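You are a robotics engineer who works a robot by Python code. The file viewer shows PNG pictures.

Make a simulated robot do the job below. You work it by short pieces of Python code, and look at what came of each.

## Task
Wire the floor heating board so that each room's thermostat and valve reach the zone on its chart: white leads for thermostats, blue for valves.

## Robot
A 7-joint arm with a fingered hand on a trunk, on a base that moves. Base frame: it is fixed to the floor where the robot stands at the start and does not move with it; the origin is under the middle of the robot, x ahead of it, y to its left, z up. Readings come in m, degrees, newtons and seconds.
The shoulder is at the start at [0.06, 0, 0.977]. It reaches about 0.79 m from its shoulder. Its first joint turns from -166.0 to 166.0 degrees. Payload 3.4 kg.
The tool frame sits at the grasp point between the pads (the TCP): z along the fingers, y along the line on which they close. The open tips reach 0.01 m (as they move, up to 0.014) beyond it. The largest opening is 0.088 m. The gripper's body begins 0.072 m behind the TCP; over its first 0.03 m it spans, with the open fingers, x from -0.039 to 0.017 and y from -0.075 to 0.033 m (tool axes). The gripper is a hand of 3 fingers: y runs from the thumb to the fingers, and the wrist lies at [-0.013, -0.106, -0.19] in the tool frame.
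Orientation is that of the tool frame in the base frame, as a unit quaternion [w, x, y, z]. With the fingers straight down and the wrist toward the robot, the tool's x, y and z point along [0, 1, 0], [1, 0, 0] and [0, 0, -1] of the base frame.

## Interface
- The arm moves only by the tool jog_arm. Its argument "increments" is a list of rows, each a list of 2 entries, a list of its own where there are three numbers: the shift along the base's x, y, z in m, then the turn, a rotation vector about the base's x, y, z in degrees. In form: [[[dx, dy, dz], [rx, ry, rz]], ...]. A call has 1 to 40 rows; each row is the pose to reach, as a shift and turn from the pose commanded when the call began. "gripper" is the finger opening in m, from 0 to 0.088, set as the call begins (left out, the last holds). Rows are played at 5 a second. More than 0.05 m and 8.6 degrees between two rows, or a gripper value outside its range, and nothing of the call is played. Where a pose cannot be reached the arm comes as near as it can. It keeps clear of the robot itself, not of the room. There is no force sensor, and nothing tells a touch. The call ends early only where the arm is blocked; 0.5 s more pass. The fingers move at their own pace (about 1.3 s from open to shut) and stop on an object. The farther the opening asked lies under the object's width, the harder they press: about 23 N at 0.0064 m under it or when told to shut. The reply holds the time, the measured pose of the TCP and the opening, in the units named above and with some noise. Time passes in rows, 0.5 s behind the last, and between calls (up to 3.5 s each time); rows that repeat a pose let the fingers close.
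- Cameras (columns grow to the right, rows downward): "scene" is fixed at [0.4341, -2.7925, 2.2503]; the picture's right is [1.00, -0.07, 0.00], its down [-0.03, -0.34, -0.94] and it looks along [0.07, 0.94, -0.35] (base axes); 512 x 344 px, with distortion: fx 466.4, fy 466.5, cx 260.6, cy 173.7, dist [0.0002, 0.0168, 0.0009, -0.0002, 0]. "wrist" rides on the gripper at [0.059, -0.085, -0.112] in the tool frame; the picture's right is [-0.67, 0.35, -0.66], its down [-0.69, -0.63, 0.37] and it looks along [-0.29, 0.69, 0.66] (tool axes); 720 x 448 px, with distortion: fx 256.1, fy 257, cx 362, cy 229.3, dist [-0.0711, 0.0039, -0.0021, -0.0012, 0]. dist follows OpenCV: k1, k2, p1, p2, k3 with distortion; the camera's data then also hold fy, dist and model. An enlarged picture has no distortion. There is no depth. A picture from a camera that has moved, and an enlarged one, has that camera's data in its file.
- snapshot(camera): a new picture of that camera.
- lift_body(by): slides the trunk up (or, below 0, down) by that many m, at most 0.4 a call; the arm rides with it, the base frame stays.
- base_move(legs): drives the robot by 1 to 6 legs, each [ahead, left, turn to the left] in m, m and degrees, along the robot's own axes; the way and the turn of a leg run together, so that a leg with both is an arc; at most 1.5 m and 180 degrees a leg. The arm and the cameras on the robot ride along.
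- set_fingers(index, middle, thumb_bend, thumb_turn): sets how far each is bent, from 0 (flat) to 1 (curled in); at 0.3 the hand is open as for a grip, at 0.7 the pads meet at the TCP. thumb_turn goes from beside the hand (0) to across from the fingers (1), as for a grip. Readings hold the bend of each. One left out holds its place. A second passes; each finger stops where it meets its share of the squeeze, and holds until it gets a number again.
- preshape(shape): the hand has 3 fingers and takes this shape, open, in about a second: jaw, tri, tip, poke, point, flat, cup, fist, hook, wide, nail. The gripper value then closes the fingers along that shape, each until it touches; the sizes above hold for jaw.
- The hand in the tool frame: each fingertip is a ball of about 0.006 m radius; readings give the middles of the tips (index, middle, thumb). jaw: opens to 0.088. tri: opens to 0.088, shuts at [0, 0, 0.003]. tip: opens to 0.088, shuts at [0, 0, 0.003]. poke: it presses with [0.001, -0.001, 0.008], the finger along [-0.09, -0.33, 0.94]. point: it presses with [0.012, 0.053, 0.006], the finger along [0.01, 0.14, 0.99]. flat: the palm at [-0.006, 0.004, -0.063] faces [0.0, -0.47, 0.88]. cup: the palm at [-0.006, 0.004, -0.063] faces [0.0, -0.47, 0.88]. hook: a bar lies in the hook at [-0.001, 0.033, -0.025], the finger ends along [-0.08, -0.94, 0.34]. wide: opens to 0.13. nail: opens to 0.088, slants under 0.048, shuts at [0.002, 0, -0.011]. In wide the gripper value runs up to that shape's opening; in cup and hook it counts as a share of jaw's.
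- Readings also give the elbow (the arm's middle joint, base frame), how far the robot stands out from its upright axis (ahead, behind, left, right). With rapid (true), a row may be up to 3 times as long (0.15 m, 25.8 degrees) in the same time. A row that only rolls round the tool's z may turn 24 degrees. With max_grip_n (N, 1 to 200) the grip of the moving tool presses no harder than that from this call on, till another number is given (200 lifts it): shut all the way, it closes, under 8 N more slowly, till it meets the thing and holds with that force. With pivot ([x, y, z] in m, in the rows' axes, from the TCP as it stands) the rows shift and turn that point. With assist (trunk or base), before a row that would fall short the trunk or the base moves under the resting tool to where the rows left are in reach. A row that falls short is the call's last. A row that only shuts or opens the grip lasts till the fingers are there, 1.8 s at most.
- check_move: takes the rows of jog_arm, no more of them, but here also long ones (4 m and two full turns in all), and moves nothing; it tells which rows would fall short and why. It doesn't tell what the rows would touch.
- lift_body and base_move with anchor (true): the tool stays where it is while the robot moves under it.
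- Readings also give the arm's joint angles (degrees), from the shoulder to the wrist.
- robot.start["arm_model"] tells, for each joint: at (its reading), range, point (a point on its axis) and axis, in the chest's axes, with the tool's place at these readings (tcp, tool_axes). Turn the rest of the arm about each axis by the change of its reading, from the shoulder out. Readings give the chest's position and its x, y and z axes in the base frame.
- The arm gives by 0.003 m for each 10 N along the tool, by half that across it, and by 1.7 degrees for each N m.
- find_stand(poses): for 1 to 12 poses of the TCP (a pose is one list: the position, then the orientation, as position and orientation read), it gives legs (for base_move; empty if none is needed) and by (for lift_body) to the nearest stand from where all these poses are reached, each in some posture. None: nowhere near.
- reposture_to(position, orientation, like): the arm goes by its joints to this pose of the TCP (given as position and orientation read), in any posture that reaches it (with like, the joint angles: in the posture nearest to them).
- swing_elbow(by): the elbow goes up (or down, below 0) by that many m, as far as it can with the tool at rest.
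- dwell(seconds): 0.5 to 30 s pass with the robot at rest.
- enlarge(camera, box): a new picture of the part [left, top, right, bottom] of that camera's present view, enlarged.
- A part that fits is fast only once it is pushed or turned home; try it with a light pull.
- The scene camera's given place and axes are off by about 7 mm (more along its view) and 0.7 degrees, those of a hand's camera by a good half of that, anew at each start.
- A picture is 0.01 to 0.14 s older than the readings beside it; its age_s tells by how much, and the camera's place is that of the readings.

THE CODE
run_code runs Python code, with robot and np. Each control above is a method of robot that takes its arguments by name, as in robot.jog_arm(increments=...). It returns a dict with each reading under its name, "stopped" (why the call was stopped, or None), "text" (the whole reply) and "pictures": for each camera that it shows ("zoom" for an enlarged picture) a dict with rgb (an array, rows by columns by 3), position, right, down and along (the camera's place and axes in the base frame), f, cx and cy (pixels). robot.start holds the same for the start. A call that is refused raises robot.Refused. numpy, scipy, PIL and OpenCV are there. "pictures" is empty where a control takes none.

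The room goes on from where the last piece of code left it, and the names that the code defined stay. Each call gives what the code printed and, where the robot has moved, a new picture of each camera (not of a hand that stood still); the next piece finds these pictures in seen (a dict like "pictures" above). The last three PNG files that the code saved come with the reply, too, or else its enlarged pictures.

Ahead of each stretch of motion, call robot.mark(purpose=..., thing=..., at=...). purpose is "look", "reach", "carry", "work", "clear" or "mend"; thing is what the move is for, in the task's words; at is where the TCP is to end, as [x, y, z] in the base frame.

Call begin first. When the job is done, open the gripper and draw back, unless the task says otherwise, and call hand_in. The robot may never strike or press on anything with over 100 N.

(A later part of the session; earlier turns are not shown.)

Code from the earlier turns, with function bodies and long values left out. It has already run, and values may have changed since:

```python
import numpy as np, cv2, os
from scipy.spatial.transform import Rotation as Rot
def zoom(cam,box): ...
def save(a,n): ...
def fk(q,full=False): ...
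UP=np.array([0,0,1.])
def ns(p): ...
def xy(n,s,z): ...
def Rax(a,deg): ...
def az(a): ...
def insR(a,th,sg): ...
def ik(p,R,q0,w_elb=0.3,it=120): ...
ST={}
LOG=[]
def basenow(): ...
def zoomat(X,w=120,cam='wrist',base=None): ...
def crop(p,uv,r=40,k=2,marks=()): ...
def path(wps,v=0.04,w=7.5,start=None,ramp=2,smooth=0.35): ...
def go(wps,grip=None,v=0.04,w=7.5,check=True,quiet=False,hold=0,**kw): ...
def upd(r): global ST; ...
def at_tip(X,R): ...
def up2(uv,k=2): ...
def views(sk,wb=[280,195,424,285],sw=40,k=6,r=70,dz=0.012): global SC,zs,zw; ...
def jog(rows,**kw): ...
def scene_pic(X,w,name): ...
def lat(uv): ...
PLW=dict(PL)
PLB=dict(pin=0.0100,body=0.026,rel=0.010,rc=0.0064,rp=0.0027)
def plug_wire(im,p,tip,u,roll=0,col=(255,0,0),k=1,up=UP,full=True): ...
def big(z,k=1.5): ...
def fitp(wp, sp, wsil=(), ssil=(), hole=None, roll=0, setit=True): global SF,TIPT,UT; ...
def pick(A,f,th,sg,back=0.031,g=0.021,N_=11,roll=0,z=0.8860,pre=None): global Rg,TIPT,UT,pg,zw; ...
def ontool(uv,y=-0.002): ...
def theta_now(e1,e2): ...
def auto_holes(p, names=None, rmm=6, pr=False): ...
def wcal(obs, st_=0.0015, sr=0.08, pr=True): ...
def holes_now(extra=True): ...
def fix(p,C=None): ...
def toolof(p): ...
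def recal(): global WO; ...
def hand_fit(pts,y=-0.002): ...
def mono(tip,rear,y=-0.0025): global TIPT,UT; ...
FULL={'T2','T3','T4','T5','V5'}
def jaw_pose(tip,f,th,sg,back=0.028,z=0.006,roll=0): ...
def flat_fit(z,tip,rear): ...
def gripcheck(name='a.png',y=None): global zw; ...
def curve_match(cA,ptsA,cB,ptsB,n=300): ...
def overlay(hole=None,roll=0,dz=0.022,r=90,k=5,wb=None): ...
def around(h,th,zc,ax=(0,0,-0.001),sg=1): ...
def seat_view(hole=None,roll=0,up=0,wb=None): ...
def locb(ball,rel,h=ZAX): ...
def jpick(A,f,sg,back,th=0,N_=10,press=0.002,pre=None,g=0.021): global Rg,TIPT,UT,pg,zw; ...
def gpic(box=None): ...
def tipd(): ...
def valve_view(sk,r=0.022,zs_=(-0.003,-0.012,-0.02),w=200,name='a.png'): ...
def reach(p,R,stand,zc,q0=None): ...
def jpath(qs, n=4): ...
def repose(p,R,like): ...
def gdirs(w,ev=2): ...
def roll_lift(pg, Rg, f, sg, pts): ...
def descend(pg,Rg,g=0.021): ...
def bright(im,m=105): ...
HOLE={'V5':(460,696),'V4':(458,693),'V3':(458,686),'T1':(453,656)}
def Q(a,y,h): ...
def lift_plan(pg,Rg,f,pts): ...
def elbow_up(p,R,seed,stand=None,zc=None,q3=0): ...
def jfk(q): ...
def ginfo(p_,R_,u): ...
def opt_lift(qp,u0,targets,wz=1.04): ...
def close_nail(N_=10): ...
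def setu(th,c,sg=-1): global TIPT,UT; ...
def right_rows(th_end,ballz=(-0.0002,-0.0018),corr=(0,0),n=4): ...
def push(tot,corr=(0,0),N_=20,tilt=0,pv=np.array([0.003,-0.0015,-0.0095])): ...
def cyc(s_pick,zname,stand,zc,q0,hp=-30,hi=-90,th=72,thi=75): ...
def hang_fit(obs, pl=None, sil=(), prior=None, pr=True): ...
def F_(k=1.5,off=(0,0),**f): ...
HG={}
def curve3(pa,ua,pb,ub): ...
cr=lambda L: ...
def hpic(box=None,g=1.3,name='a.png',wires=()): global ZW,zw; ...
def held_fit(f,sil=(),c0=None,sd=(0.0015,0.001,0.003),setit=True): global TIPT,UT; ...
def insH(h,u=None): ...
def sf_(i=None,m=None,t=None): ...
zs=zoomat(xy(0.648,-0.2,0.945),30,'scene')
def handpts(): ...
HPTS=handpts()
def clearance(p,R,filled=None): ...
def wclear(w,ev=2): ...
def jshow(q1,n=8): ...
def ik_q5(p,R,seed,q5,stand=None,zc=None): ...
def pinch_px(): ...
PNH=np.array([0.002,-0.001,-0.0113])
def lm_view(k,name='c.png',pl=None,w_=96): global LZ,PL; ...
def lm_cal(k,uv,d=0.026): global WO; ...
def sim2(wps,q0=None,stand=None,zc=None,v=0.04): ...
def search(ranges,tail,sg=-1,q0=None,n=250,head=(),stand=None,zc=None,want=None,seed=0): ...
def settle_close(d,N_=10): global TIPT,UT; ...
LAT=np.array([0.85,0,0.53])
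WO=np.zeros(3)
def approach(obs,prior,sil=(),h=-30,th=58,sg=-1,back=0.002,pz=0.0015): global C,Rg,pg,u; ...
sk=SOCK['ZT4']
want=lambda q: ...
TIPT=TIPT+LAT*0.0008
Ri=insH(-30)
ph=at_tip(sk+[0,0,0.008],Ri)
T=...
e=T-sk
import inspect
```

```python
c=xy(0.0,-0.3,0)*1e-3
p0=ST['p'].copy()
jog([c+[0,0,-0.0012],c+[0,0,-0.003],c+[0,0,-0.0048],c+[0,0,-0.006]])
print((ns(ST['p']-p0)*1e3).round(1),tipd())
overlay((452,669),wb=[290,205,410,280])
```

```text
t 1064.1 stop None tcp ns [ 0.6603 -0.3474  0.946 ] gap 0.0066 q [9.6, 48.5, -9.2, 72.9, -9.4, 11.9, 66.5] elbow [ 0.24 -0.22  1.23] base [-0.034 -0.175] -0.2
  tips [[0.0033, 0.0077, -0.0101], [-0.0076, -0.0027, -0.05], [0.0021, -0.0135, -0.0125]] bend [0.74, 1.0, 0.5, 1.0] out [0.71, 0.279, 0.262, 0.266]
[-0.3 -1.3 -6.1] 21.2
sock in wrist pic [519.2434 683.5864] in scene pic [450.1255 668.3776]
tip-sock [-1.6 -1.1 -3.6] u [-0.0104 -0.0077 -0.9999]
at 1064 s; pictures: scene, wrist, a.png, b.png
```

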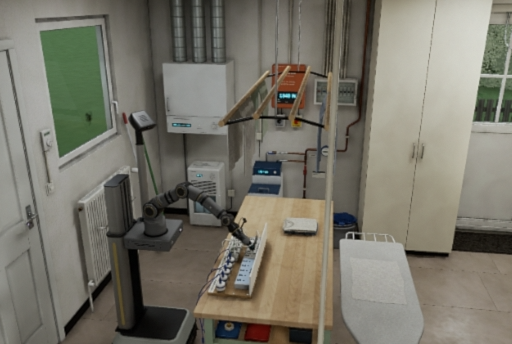

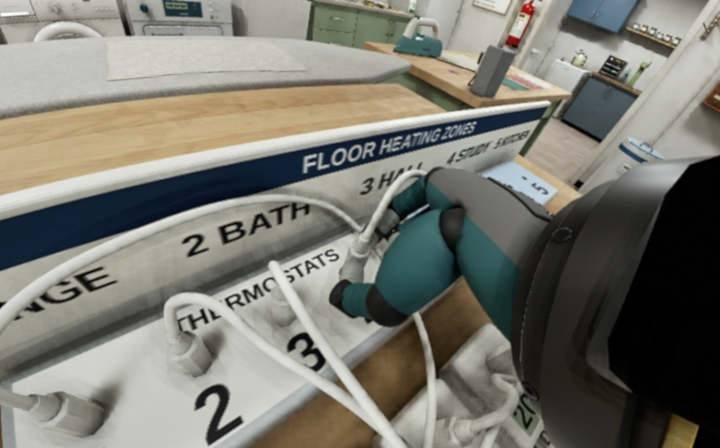

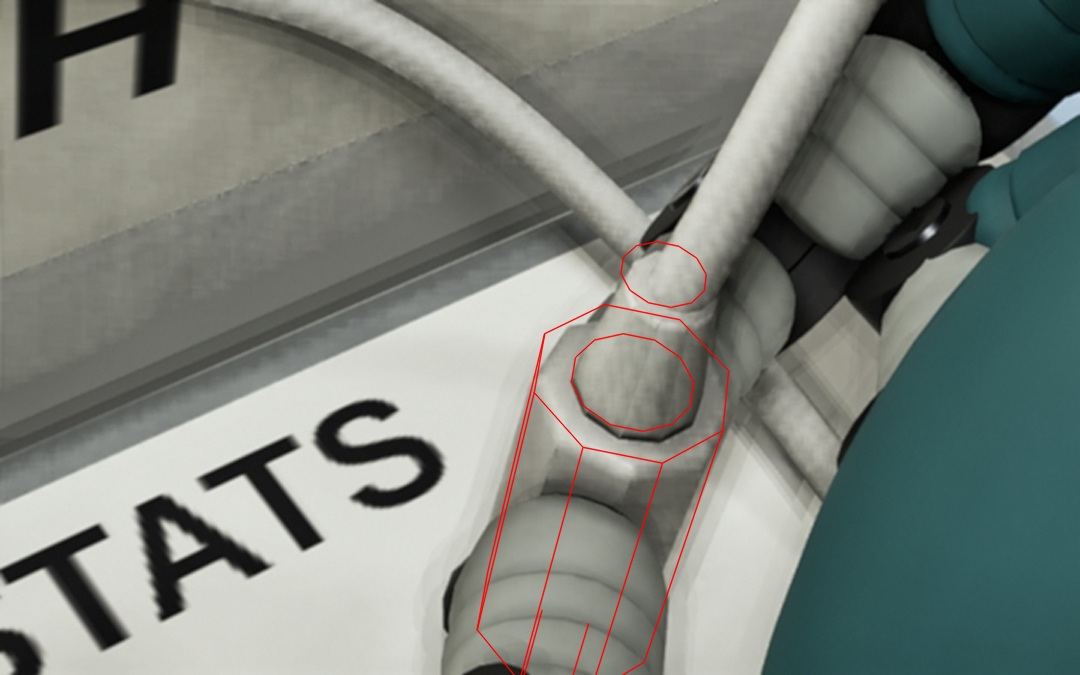

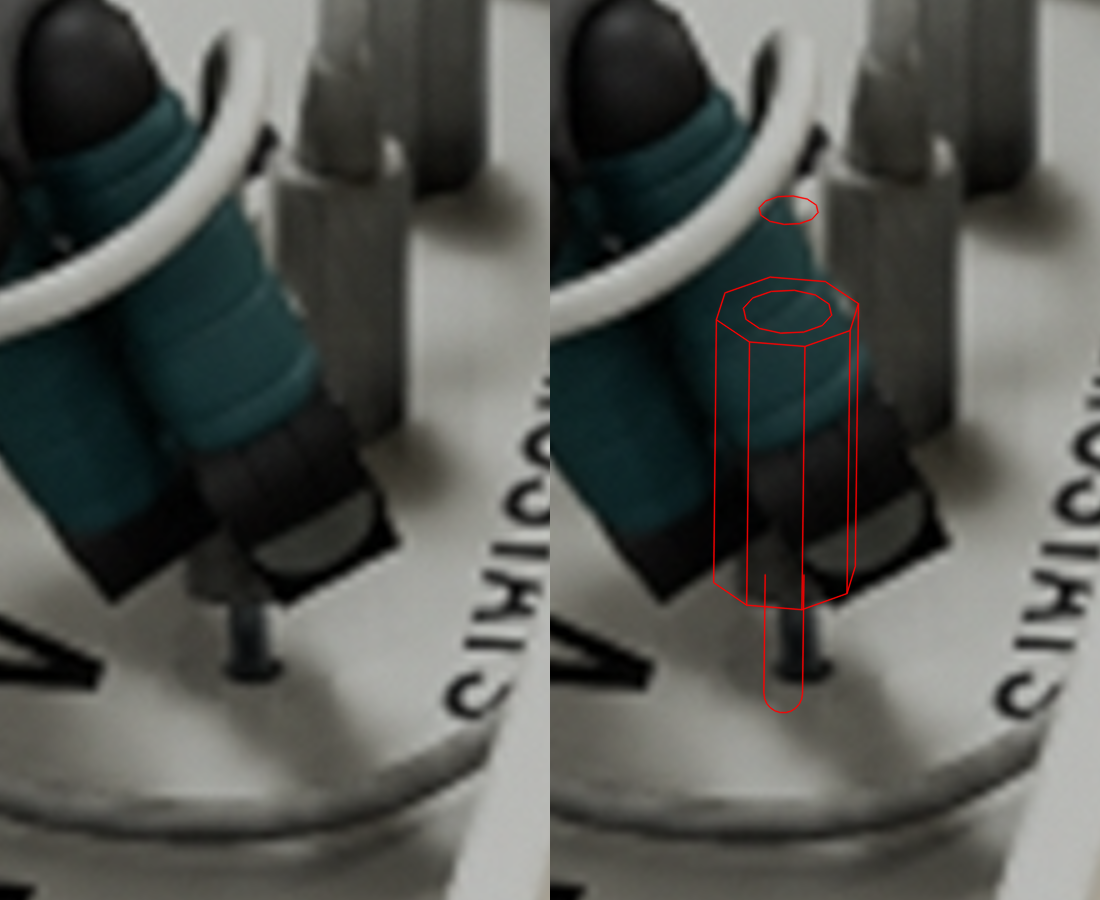

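```python
push(0.0145,(0.8,0.3),22);print(tipd())
seat_view((452,669),wb=[290,205,410,280])
```

```text
t 1069.2 stop None tcp ns [ 0.6604 -0.3467  0.9359] gap 0.006 q [9.3, 49.8, -9.7, 72.9, -9.3, 10.4, 66.9] elbow [ 0.24 -0.22  1.22] base [-0.034 -0.175] -0.2
  tips [[0.0033, 0.0077, -0.0101], [-0.0076, -0.0027, -0.05], [0.0026, -0.0115, -0.0119]] bend [0.74, 1.0, 0.5, 1.0] out [0.711, 0.279, 0.262, 0.266]
moved [  0.1   0.7 -10.1]
19.200000000000003
sock in wrist pic [551.036  603.3323] in scene pic [450.1255 668.3776]
at 1069 s; pictures: scene, wrist, a.png, b.png
```

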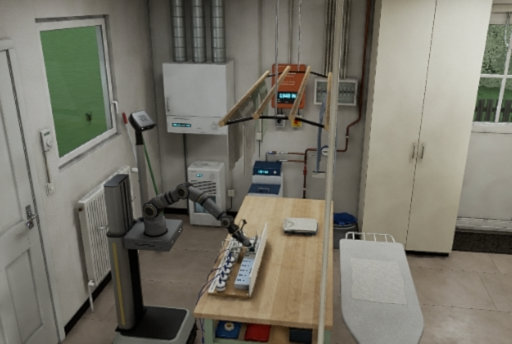

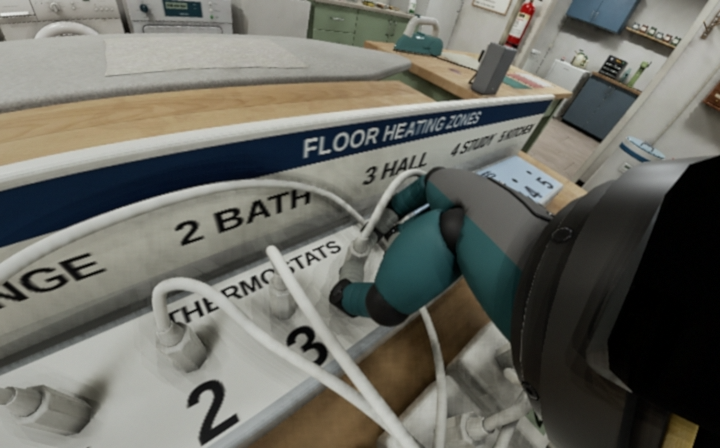

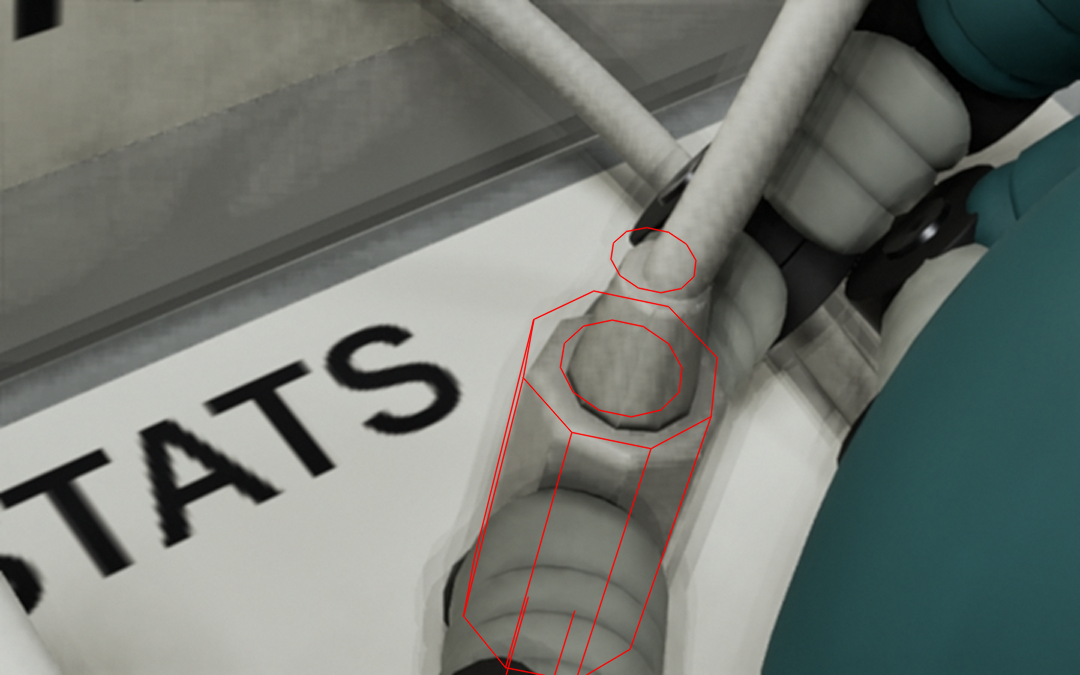

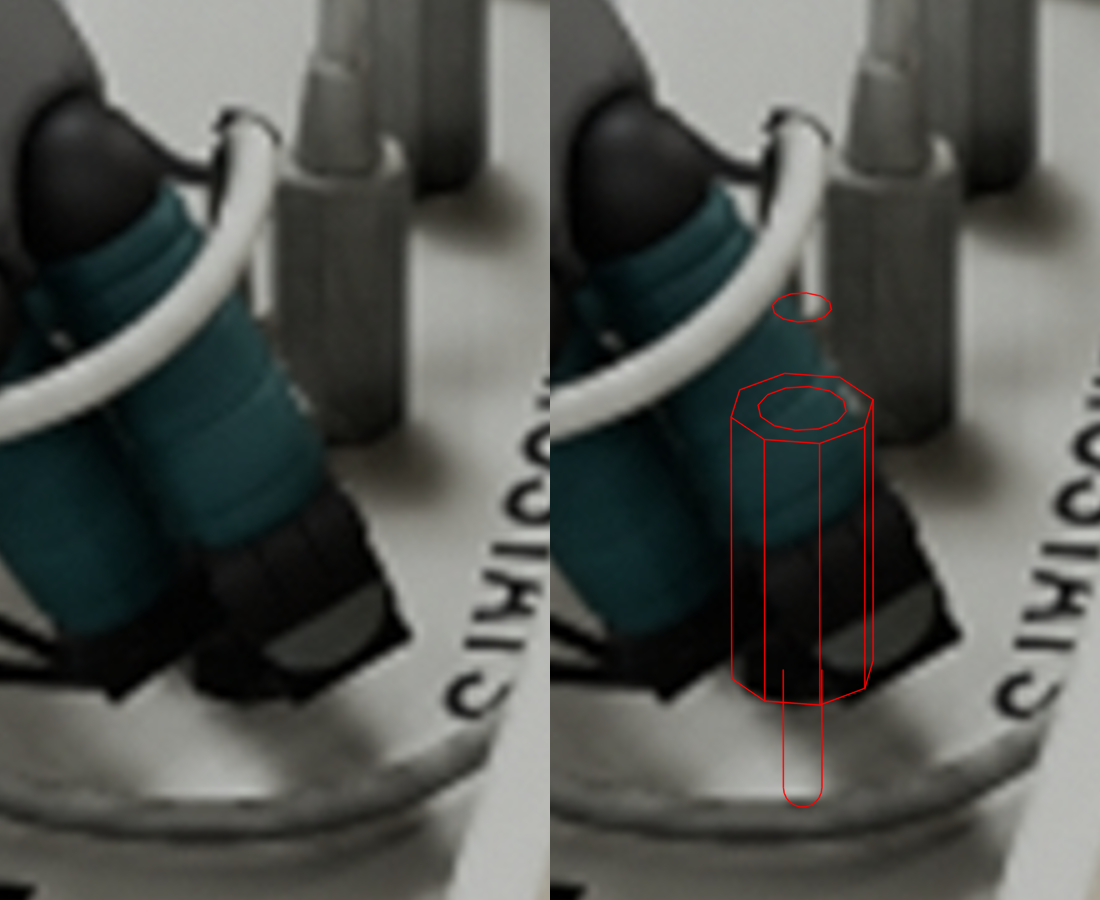

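```python
im=crop(zs,*SC).astype(float)
sub=np.clip(im[560:800,330:640]*3.0,0,255).astype(np.uint8)
save(cv2.resize(sub,None,fx=3,fy=3,interpolation=cv2.INTER_CUBIC),'a.png')
lm_view('ZT3')
```

```text
mm per px 0.05384606776583049
at 1073 s; pictures: a.png, c.png
```

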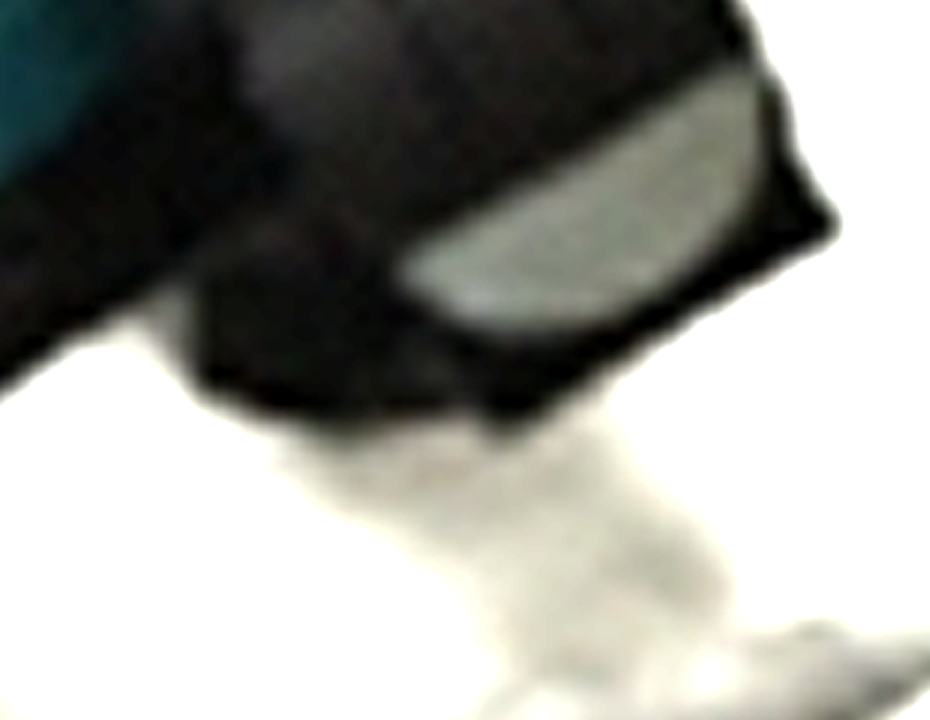

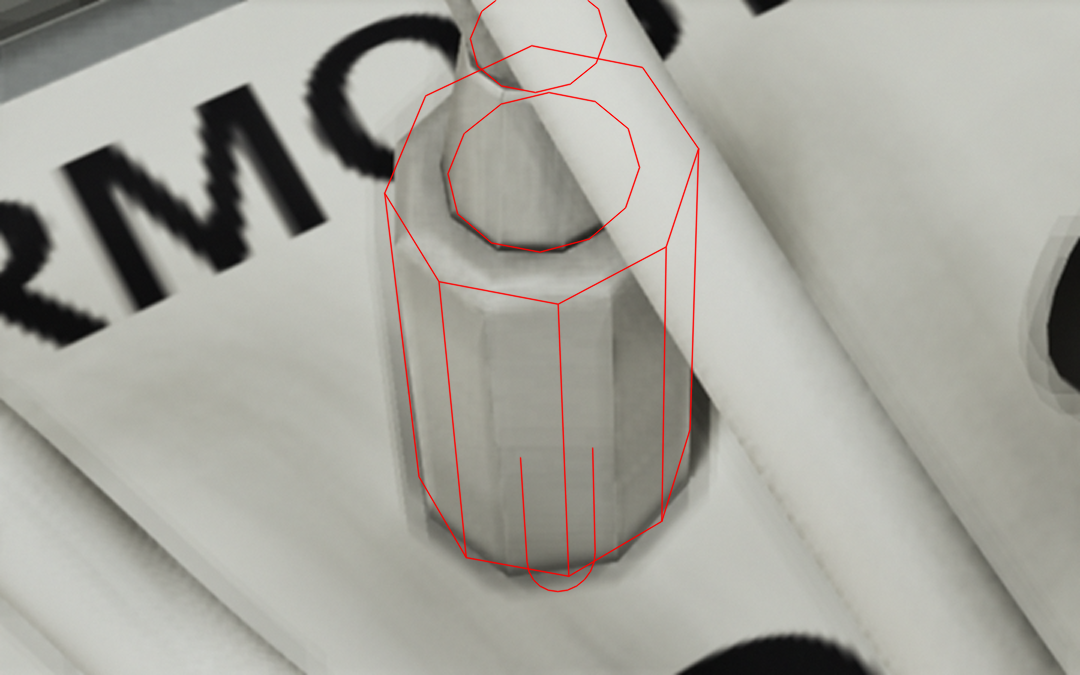

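```python
FULL.add('ZT4') if isinstance(FULL,set) else FULL.append('ZT4')
R_=ST['R'].copy();p0=ST['p'].copy()
pe=p0+az(-20)*0.075+[0,0,0.14]
robot.mark(purpose='clear',thing='white lead of the STUDY thermostat',at=pe.tolist())
upd(robot.jog_arm(increments=[[[0,0,0.0035],[0,0,0]],[[0,0,0.005],[0,0,0]]],gripper=0.021))
go([(ST['p']+az(-25)*0.018+[0,0,0.02],R_),(p0+az(-20)*0.04+[0,0,0.07],R_),(pe,R_)],v=0.035)
WO=np.zeros(3)
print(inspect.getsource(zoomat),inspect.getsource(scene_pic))
print({k:(ns(v[0]).round(3) if isinstance(v,(tuple,list)) else ns(v).round(3)) for k,v in HG.items()})
z=zoomat(xy(0.60,-0.33,0.96),100,'scene');save(big(z),'a.png')
```

```text
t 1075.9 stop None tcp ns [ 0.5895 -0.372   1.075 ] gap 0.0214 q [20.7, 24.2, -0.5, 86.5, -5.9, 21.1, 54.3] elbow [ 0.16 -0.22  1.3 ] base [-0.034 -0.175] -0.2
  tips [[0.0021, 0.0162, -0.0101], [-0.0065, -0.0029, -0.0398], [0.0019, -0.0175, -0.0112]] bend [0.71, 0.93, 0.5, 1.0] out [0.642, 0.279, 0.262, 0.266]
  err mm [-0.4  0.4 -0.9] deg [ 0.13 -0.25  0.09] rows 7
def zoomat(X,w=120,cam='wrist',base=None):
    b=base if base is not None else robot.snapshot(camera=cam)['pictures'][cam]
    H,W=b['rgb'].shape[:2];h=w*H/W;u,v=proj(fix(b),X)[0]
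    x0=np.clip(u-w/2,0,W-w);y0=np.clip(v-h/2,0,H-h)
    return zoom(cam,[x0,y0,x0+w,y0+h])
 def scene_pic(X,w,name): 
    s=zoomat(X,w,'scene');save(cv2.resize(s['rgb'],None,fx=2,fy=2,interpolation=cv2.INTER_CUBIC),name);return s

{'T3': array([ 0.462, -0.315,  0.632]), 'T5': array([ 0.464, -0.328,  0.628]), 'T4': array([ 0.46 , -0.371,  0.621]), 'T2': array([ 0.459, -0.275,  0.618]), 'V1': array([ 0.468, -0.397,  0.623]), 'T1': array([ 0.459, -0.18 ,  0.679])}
at 1076 s; pictures: scene, wrist, a.png
```

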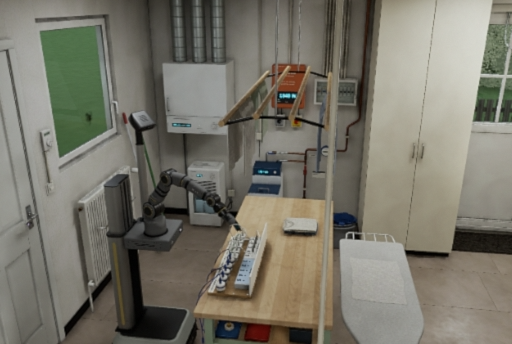

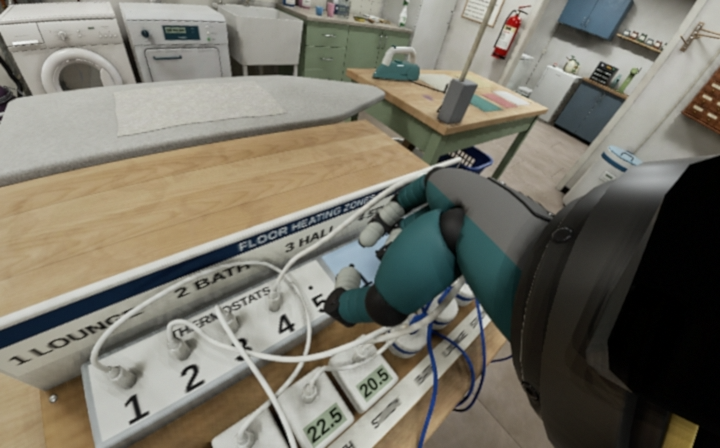

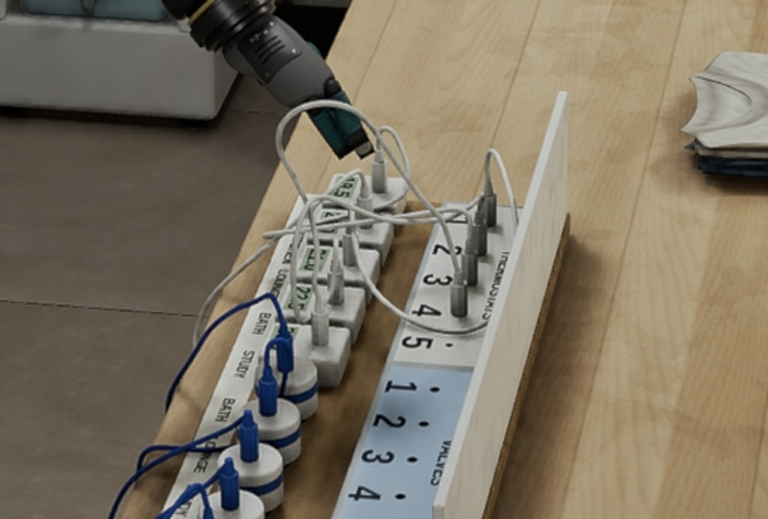

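```python
z=zoomat(xy(0.57,-0.38,1.04),52,'scene');ZS=fix(z);save(big(z),'a.png')
w=zoom('wrist',[240,110,520,400]);ZW=fix(w);save(big(w),'b.png')
```

```text
at 1080 s; pictures: a.png, b.png
```

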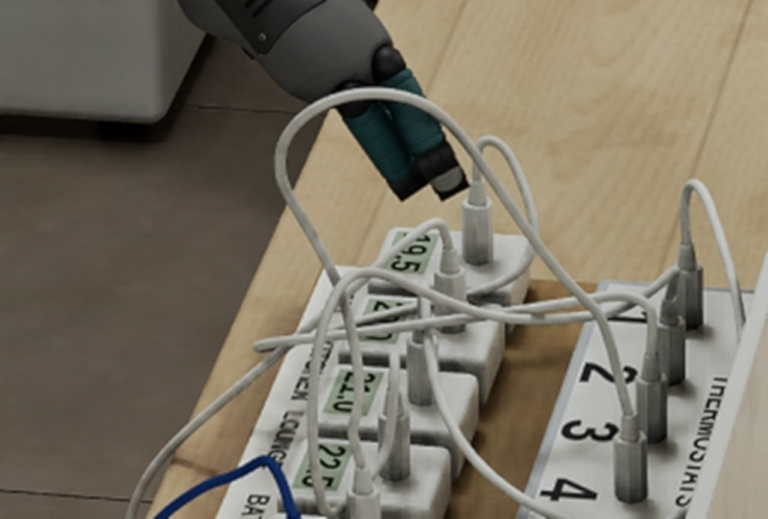

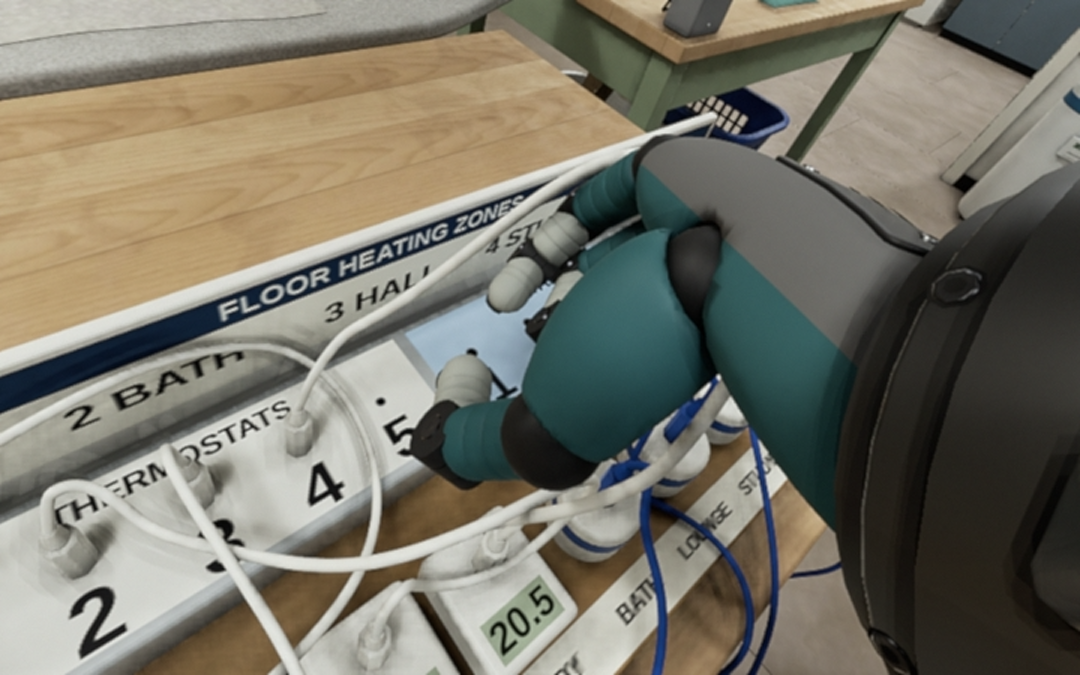

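```python
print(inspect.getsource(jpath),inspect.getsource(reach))
Cg=HG['T2'][0] if isinstance(HG['T2'],(tuple,list)) else HG['T2']
for h in(-30,-24,-36):
    Rg=insR(h,58,-1);pg=Cg+[0,0,0.002]-Rg@PNH;pre=pg+az(-20)*0.038+[0,0,0.012]
    for q0 in([57,-9,35,136,126,-14,-64],):
        print(h,sim2([(xy(0.39,-0.30,0.88),insR(-20,59,-1)),(pre,Rg),(pg,Rg)],q0=q0))
for l in LOG[-60:]:
    print(l['time_s'],ns(l['p']).round(3),np.round(l['joint angles']).tolist(),round(l['chest position'][2],3))
```

```text
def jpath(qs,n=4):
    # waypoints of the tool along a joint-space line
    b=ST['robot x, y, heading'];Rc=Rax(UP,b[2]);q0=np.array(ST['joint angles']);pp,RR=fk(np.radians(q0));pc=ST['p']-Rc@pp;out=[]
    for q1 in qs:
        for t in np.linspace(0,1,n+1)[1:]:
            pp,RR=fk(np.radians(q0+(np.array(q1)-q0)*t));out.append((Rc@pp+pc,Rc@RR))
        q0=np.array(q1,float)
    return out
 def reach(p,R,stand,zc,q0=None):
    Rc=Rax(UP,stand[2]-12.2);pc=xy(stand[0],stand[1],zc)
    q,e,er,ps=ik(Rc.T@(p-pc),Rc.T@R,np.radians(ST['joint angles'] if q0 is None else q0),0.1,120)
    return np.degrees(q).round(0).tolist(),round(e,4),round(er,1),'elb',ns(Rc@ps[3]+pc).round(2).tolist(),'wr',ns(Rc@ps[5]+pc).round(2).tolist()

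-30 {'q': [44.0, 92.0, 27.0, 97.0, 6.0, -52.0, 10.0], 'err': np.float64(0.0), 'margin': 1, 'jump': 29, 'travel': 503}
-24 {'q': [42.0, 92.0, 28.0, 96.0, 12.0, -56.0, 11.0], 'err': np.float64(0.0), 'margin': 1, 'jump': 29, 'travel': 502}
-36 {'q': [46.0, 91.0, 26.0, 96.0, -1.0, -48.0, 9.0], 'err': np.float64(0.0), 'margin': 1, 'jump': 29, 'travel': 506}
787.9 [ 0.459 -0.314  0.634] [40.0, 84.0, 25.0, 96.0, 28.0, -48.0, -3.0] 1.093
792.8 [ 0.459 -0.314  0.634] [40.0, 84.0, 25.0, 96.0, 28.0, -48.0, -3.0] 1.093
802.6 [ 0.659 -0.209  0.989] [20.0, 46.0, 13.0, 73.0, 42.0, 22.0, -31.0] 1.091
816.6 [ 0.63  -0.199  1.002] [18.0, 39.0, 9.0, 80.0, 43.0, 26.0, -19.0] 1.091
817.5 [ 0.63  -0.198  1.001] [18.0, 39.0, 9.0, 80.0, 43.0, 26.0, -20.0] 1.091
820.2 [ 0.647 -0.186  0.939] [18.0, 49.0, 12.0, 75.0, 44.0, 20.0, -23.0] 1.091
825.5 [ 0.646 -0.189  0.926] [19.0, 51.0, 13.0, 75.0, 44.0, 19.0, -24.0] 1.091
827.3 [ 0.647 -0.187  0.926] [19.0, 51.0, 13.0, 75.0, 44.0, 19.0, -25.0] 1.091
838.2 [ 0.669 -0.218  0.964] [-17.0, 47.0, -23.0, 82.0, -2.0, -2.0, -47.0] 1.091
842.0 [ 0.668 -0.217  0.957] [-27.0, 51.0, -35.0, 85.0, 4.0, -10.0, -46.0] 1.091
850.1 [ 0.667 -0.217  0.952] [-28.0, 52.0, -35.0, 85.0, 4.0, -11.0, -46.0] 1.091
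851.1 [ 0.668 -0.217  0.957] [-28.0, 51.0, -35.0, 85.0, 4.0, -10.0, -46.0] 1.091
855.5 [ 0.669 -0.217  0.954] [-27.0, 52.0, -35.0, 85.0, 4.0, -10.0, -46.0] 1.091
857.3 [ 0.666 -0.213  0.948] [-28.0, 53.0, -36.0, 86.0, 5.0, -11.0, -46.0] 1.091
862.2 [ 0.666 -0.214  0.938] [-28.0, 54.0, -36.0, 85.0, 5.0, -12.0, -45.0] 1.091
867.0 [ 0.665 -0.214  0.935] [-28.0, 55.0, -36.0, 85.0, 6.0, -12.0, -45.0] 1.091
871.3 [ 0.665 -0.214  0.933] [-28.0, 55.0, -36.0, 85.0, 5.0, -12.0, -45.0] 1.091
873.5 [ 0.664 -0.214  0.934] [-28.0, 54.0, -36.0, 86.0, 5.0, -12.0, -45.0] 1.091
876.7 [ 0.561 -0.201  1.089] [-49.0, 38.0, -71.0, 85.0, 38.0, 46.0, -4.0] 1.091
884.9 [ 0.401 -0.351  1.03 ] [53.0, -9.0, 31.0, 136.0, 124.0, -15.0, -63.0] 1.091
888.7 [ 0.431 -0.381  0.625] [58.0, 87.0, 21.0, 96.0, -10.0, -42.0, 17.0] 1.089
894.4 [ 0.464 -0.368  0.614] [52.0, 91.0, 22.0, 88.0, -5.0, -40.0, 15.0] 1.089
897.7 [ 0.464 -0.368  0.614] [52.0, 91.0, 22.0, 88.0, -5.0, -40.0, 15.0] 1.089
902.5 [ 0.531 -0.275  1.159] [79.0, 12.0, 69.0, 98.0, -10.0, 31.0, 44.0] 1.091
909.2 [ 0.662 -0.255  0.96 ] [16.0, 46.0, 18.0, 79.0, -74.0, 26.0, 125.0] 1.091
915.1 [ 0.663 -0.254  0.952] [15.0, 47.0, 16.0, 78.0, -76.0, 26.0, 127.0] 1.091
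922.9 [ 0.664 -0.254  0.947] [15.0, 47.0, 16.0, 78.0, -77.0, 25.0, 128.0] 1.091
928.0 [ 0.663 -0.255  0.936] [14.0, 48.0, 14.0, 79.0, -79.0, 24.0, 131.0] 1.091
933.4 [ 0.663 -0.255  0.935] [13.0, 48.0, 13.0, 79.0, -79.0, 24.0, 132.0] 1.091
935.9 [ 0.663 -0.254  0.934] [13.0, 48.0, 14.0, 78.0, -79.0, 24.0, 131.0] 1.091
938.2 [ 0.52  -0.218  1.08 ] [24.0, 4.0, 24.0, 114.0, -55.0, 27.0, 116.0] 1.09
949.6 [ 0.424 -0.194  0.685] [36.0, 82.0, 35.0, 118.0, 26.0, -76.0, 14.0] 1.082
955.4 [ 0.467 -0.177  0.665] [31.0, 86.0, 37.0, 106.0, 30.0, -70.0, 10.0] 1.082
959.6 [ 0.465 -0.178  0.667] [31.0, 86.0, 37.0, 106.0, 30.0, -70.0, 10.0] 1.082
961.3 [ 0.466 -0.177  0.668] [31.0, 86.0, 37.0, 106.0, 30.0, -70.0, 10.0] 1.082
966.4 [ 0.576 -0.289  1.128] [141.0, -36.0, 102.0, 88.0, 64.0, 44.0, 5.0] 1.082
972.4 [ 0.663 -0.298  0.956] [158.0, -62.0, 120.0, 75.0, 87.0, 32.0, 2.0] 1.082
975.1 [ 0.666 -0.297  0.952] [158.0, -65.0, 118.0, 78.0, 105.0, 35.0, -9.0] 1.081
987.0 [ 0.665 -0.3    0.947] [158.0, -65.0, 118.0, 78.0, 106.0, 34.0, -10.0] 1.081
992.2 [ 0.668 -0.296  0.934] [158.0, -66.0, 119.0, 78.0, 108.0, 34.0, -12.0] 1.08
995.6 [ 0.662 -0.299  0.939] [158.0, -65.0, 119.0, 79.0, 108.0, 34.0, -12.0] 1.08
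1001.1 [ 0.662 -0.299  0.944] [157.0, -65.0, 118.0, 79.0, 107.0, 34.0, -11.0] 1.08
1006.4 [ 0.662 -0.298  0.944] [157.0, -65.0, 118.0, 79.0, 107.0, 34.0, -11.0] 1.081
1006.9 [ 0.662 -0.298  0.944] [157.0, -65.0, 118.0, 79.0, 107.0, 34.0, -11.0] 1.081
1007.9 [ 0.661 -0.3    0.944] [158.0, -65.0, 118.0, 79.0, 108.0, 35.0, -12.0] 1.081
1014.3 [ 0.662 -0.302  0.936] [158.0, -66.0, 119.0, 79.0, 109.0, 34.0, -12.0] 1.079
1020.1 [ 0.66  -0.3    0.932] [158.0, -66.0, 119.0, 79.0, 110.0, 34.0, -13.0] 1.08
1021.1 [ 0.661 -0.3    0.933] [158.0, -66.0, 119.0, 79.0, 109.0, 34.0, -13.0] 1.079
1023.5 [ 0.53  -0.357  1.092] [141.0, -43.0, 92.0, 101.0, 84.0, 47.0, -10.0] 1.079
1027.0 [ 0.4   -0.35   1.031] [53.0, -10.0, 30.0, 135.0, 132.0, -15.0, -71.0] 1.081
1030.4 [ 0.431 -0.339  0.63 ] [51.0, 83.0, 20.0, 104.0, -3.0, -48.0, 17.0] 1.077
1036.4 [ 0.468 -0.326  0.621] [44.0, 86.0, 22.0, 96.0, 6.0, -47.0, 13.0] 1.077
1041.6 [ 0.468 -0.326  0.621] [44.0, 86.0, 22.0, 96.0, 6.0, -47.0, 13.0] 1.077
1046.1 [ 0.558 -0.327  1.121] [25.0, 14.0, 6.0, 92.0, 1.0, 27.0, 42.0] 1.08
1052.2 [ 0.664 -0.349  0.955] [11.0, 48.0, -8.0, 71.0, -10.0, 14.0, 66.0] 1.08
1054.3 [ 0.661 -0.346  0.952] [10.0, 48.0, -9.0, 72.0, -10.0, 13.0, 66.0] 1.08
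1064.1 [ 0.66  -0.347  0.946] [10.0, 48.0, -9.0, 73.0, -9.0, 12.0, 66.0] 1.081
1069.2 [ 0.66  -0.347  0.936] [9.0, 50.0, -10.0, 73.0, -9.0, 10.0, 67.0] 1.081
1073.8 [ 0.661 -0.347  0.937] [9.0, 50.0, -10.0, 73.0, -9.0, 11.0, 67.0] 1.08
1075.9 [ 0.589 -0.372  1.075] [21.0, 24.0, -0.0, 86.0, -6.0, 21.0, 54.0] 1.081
at 1080 s; pictures: none, as the robot has not moved
```

```python
Rg=insR(-30,58,-1);pg=Cg+[0,0,0.002]-Rg@PNH;pre=pg+az(-20)*0.038+[0,0,0.012]
head=[(xy(0.555,-0.335,1.10),insR(-28,58,-1))]
wp,r=search([[(0.38,0.45),(-0.40,-0.25),(1.0,1.10),(-40,20),(45,75)],[(0.36,0.40),(-0.36,-0.27),(0.82,0.90),(-40,0),(50,70)]],[(pre,Rg),(pg,Rg)],head=head,n=200)
b=basenow()
for s_,n_,h_ in[(-0.35,0.40,-12),(-0.33,0.40,-12),(-0.33,0.41,-20)]:
    r0=reach(xy(n_,s_,1.03),insR(h_,60,-1),b,1.081,[53,-9,31,136,124,-15,-63]);print(r0)
    for mid in[(0.39,-0.32,0.88,-20),(0.39,-0.34,0.88,-20),(0.40,-0.34,0.86,-25)]:
        print('   ',mid,sim2([(xy(*mid[:3]),insR(mid[3],59,-1)),(pre,Rg),(pg,Rg)],q0=r0[0]))
```

```text
[[0.391, -0.347, 1.024, -38.087, 74.815], [0.369, -0.352, 0.82, -37.995, 69.929]] {'q': [13.0, 84.0, 1.0, 97.0, 12.0, -48.0, 45.0], 'err': np.float64(0.0), 'margin': 7, 'jump': 10, 'travel': 436}
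([39.0, -9.0, 18.0, 135.0, 126.0, -17.0, -65.0], np.float64(0.0), np.float64(0.0), 'elb', [0.03, -0.16, 1.34], 'wr', [0.27, -0.27, 1.19])
    (0.39, -0.32, 0.88, -20) {'q': [35.0, 88.0, 19.0, 97.0, 8.0, -51.0, 21.0], 'err': np.float64(0.0), 'margin': 2, 'jump': 36, 'travel': 472}
    (0.39, -0.34, 0.88, -20) {'q': [36.0, 88.0, 20.0, 97.0, 8.0, -52.0, 20.0], 'err': np.float64(0.0), 'margin': 4, 'jump': 39, 'travel': 472}
    (0.4, -0.34, 0.86, -25) {'q': [37.0, 89.0, 21.0, 97.0, 7.0, -52.0, 18.0], 'err': np.float64(0.0), 'margin': 6, 'jump': 41, 'travel': 472}
([38.0, -11.0, 20.0, 136.0, 125.0, -20.0, -61.0], np.float64(0.0), np.float64(0.0), 'elb', [0.02, -0.15, 1.34], 'wr', [0.27, -0.25, 1.19])
    (0.39, -0.32, 0.88, -20) {'q': [35.0, 88.0, 19.0, 97.0, 8.0, -51.0, 21.0], 'err': np.float64(0.0), 'margin': 2, 'jump': 35, 'travel': 468}
    (0.39, -0.34, 0.88, -20) {'q': [36.0, 88.0, 20.0, 97.0, 8.0, -52.0, 19.0], 'err': np.float64(0.0), 'margin': 3, 'jump': 38, 'travel': 468}
    (0.4, -0.34, 0.86, -25) {'q': [37.0, 89.0, 21.0, 97.0, 7.0, -52.0, 18.0], 'err': np.float64(0.0), 'margin': 5, 'jump': 39, 'travel': 467}
([28.0, -9.0, 7.0, 135.0, 130.0, -14.0, -75.0], np.float64(0.0), np.float64(0.0), 'elb', [0.02, -0.17, 1.34], 'wr', [0.27, -0.27, 1.19])
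    (0.39, -0.32, 0.88, -20) {'q': [30.0, 86.0, 15.0, 97.0, 9.0, -51.0, 27.0], 'err': np.float64(0.0), 'margin': 2, 'jump': 41, 'travel': 491}
    (0.39, -0.34, 0.88, -20) {'q': [30.0, 86.0, 15.0, 97.0, 9.0, -51.0, 26.0], 'err': np.float64(0.0), 'margin': 4, 'jump': 45, 'travel': 494}
    (0.4, -0.34, 0.86, -25) {'q': [32.0, 87.0, 17.0, 97.0, 9.0, -51.0, 24.0], 'err': np.float64(0.0), 'margin': 6, 'jump': 49, 'travel': 495}
at 1080 s; pictures: none, as the robot has not moved
```

```python
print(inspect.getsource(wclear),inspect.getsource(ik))
def trace(wps,q0=None,stand=None,zc=None,v=0.04,every=2):
    q=np.radians(ST['joint angles'] if q0 is None else q0);b=basenow() if stand is None else stand
    Rc=Rax(UP,b[2]-12.2);pc=xy(b[0],b[1],ST['chest position'][2] if zc is None else zc)
    p_,R_=fk(q);p0,R0_=Rc@p_+pc,Rc@R_;rows=path(wps,v=v,start=(p0,R0_))
    for i,(d,w_) in enumerate(rows):
        Rw=Rot.from_rotvec(np.radians(w_)).as_matrix()@R0_
        q,e,er,ps=ik(Rc.T@(p0+d-pc),Rc.T@Rw,q,0,12)
        Q=ns(p0+d+np.vstack(list(HPTS.values()))@Rw.T)
        dt=np.hypot(np.maximum(0.457-Q[:,0],0),np.maximum(np.maximum(Q[:,2]-0.881,0.84-Q[:,2]),0)).min()
        if i%every==0 or i==len(rows)-1: print(i,ns(p0+d).round(3),np.degrees(q).round().tolist(),'elb',ns(Rc@ps[3]+pc).round(2),'wr',ns(Rc@ps[5]+pc).round(2),'hand-table',round(dt*1e3))
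trace(wp)
```

```text
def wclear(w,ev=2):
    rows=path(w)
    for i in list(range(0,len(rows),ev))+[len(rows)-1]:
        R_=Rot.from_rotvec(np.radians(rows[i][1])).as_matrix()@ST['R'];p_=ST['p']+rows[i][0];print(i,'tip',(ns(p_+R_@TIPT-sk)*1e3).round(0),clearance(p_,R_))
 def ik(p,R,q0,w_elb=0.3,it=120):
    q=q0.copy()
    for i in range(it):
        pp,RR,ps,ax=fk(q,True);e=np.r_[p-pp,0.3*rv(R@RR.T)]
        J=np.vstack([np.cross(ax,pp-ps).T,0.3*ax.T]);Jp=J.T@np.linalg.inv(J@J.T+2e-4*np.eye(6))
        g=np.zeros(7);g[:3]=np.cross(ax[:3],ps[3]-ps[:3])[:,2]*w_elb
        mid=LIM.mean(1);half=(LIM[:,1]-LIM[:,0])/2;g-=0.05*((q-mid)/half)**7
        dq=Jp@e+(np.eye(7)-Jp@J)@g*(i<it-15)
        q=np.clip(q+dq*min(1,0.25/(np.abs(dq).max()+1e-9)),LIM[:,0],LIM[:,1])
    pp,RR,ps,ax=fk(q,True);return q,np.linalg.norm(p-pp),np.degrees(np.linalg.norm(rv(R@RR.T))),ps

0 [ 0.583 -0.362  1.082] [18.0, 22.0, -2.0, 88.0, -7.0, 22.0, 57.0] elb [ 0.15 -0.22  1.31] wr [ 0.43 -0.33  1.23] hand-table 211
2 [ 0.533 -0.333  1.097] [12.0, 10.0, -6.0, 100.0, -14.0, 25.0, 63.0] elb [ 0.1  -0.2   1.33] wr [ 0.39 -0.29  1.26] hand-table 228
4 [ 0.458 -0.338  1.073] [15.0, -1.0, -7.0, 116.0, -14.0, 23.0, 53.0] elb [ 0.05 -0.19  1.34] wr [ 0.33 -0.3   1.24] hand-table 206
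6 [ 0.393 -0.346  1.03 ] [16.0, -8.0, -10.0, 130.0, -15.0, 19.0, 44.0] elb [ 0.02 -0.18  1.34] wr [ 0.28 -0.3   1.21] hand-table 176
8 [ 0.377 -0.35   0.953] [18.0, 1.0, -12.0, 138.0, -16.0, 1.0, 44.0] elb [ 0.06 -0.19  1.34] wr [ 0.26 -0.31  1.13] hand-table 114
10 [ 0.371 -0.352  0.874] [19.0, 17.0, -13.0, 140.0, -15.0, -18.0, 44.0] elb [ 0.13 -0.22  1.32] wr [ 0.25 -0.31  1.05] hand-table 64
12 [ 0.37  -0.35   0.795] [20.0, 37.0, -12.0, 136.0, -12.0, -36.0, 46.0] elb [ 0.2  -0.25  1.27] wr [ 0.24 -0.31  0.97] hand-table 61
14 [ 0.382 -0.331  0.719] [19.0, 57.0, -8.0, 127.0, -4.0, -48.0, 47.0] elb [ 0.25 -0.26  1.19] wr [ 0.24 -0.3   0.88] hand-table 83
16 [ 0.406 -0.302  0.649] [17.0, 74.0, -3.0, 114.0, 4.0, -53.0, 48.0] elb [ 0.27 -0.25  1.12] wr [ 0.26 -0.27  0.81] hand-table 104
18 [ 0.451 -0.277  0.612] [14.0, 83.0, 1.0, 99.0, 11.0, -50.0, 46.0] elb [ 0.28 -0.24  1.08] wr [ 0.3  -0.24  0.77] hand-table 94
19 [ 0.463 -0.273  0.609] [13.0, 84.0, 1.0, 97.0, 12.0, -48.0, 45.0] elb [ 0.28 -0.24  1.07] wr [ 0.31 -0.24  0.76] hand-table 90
at 1080 s; pictures: none, as the robot has not moved
```

```python
w2=[(xy(0.555,-0.322,1.105),insR(-28,58,-1)),(xy(0.395,-0.335,1.03),insR(-38,74,-1)),(xy(0.369,-0.345,0.82),insR(-38,70,-1)),(pre,Rg)]
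print(sim2(w2))
robot.mark(purpose='reach',thing='white lead of the KITCHEN thermostat',at=pg.tolist())
go(w2,grip=0.024,v=0.045)
u0=-UP;hpic([220,130,460,280],wires=[(Cg,u0)])
z=zoomat(xy(0.57,-0.33,0.96),100,'scene');save(big(z),'b.png')
```

```text
{'q': [11.0, 81.0, -4.0, 105.0, 8.0, -53.0, 53.0], 'err': np.float64(0.0006), 'margin': 6, 'jump': 15, 'travel': 516}
t 1085.1 stop None tcp ns [ 0.4295 -0.2834  0.6203] gap 0.0241 q [-20.3, 90.3, -26.5, 104.7, 13.3, -47.4, 87.2] elbow [ 0.28 -0.1   1.05] base [-0.034 -0.175] -0.2
  tips [[0.0019, 0.0194, -0.0101], [-0.0065, -0.0029, -0.0398], [0.002, -0.0191, -0.0114]] bend [0.7, 0.93, 0.5, 1.0] out [0.482, 0.279, 0.262, 0.266]
  err mm [ 2.   2.9 -0.8] deg [-0.3  -0.09 -0.17] rows 18
at 1086 s; pictures: scene, wrist, a.png, b.png
```

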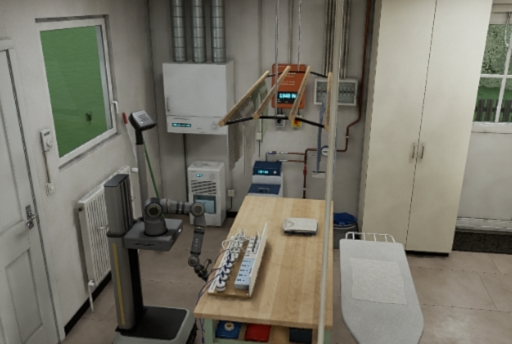

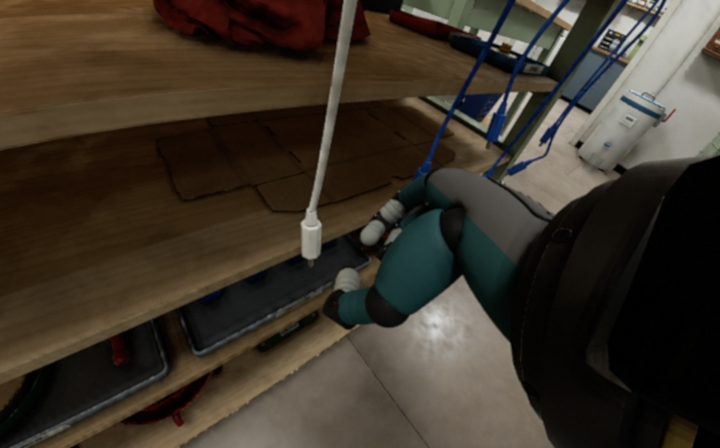

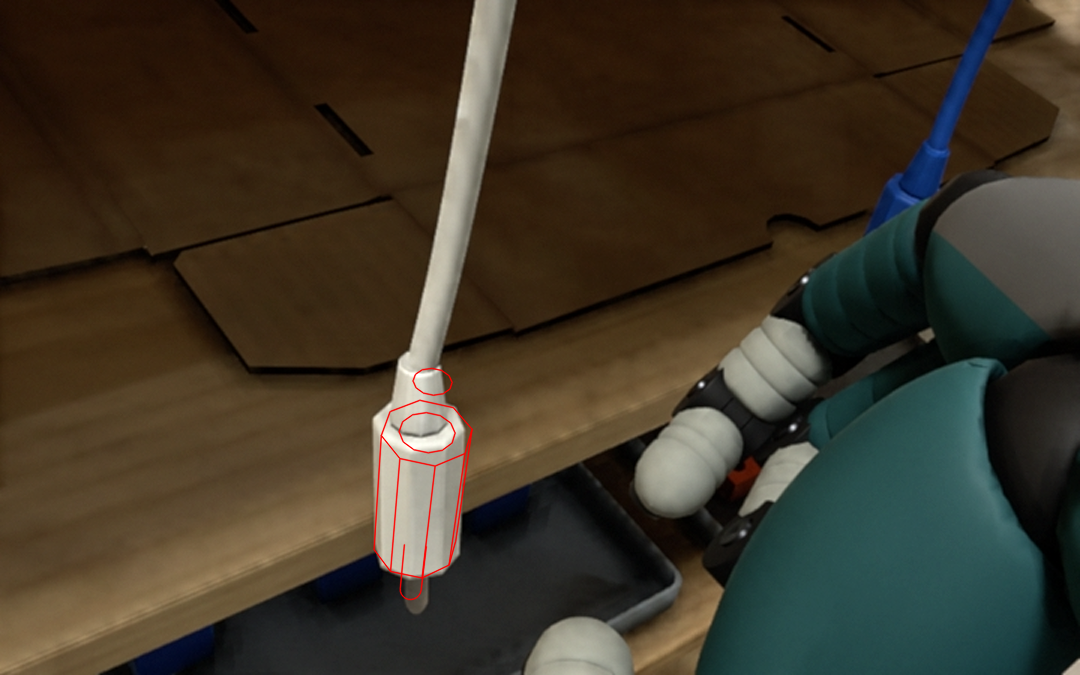

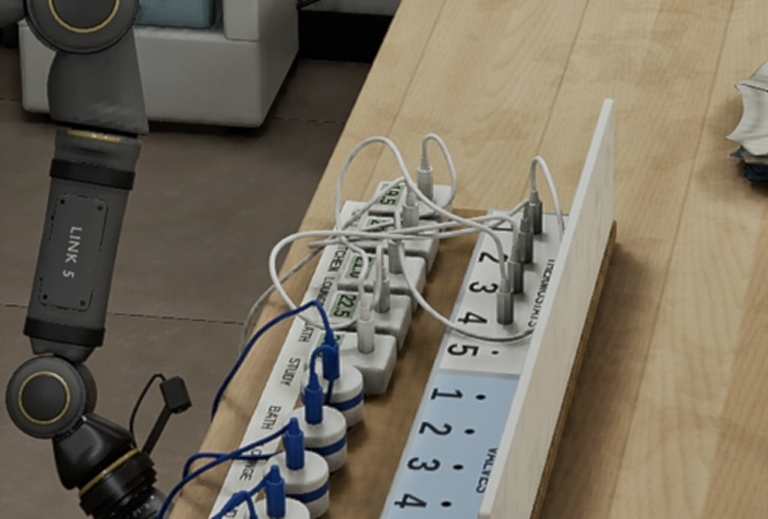

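```python
hpic([252,198,372,273],g=1.1,wires=[])
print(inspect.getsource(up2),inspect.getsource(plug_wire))
```

```text
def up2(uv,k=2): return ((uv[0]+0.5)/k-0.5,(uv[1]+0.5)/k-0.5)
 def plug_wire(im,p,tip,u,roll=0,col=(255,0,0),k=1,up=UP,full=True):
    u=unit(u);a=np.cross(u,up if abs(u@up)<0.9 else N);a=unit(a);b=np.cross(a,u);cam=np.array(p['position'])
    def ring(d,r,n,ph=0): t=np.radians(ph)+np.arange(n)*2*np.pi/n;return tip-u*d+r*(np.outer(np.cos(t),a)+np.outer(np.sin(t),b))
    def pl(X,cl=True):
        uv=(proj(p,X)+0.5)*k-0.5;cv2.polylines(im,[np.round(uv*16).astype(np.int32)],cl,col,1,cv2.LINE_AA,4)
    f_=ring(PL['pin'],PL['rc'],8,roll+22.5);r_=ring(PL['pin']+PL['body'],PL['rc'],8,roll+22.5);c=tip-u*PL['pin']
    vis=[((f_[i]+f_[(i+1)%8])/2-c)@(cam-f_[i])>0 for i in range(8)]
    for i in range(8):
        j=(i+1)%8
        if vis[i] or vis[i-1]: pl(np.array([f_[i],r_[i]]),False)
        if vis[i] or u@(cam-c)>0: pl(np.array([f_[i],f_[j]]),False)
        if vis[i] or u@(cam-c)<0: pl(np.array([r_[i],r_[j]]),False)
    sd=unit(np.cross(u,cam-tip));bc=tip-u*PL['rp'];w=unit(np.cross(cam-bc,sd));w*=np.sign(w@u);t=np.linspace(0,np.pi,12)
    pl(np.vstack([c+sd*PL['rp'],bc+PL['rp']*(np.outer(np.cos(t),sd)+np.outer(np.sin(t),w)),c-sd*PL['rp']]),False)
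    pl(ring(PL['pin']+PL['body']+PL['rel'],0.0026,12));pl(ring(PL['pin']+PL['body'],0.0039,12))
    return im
at 1089 s; pictures: a.png
```

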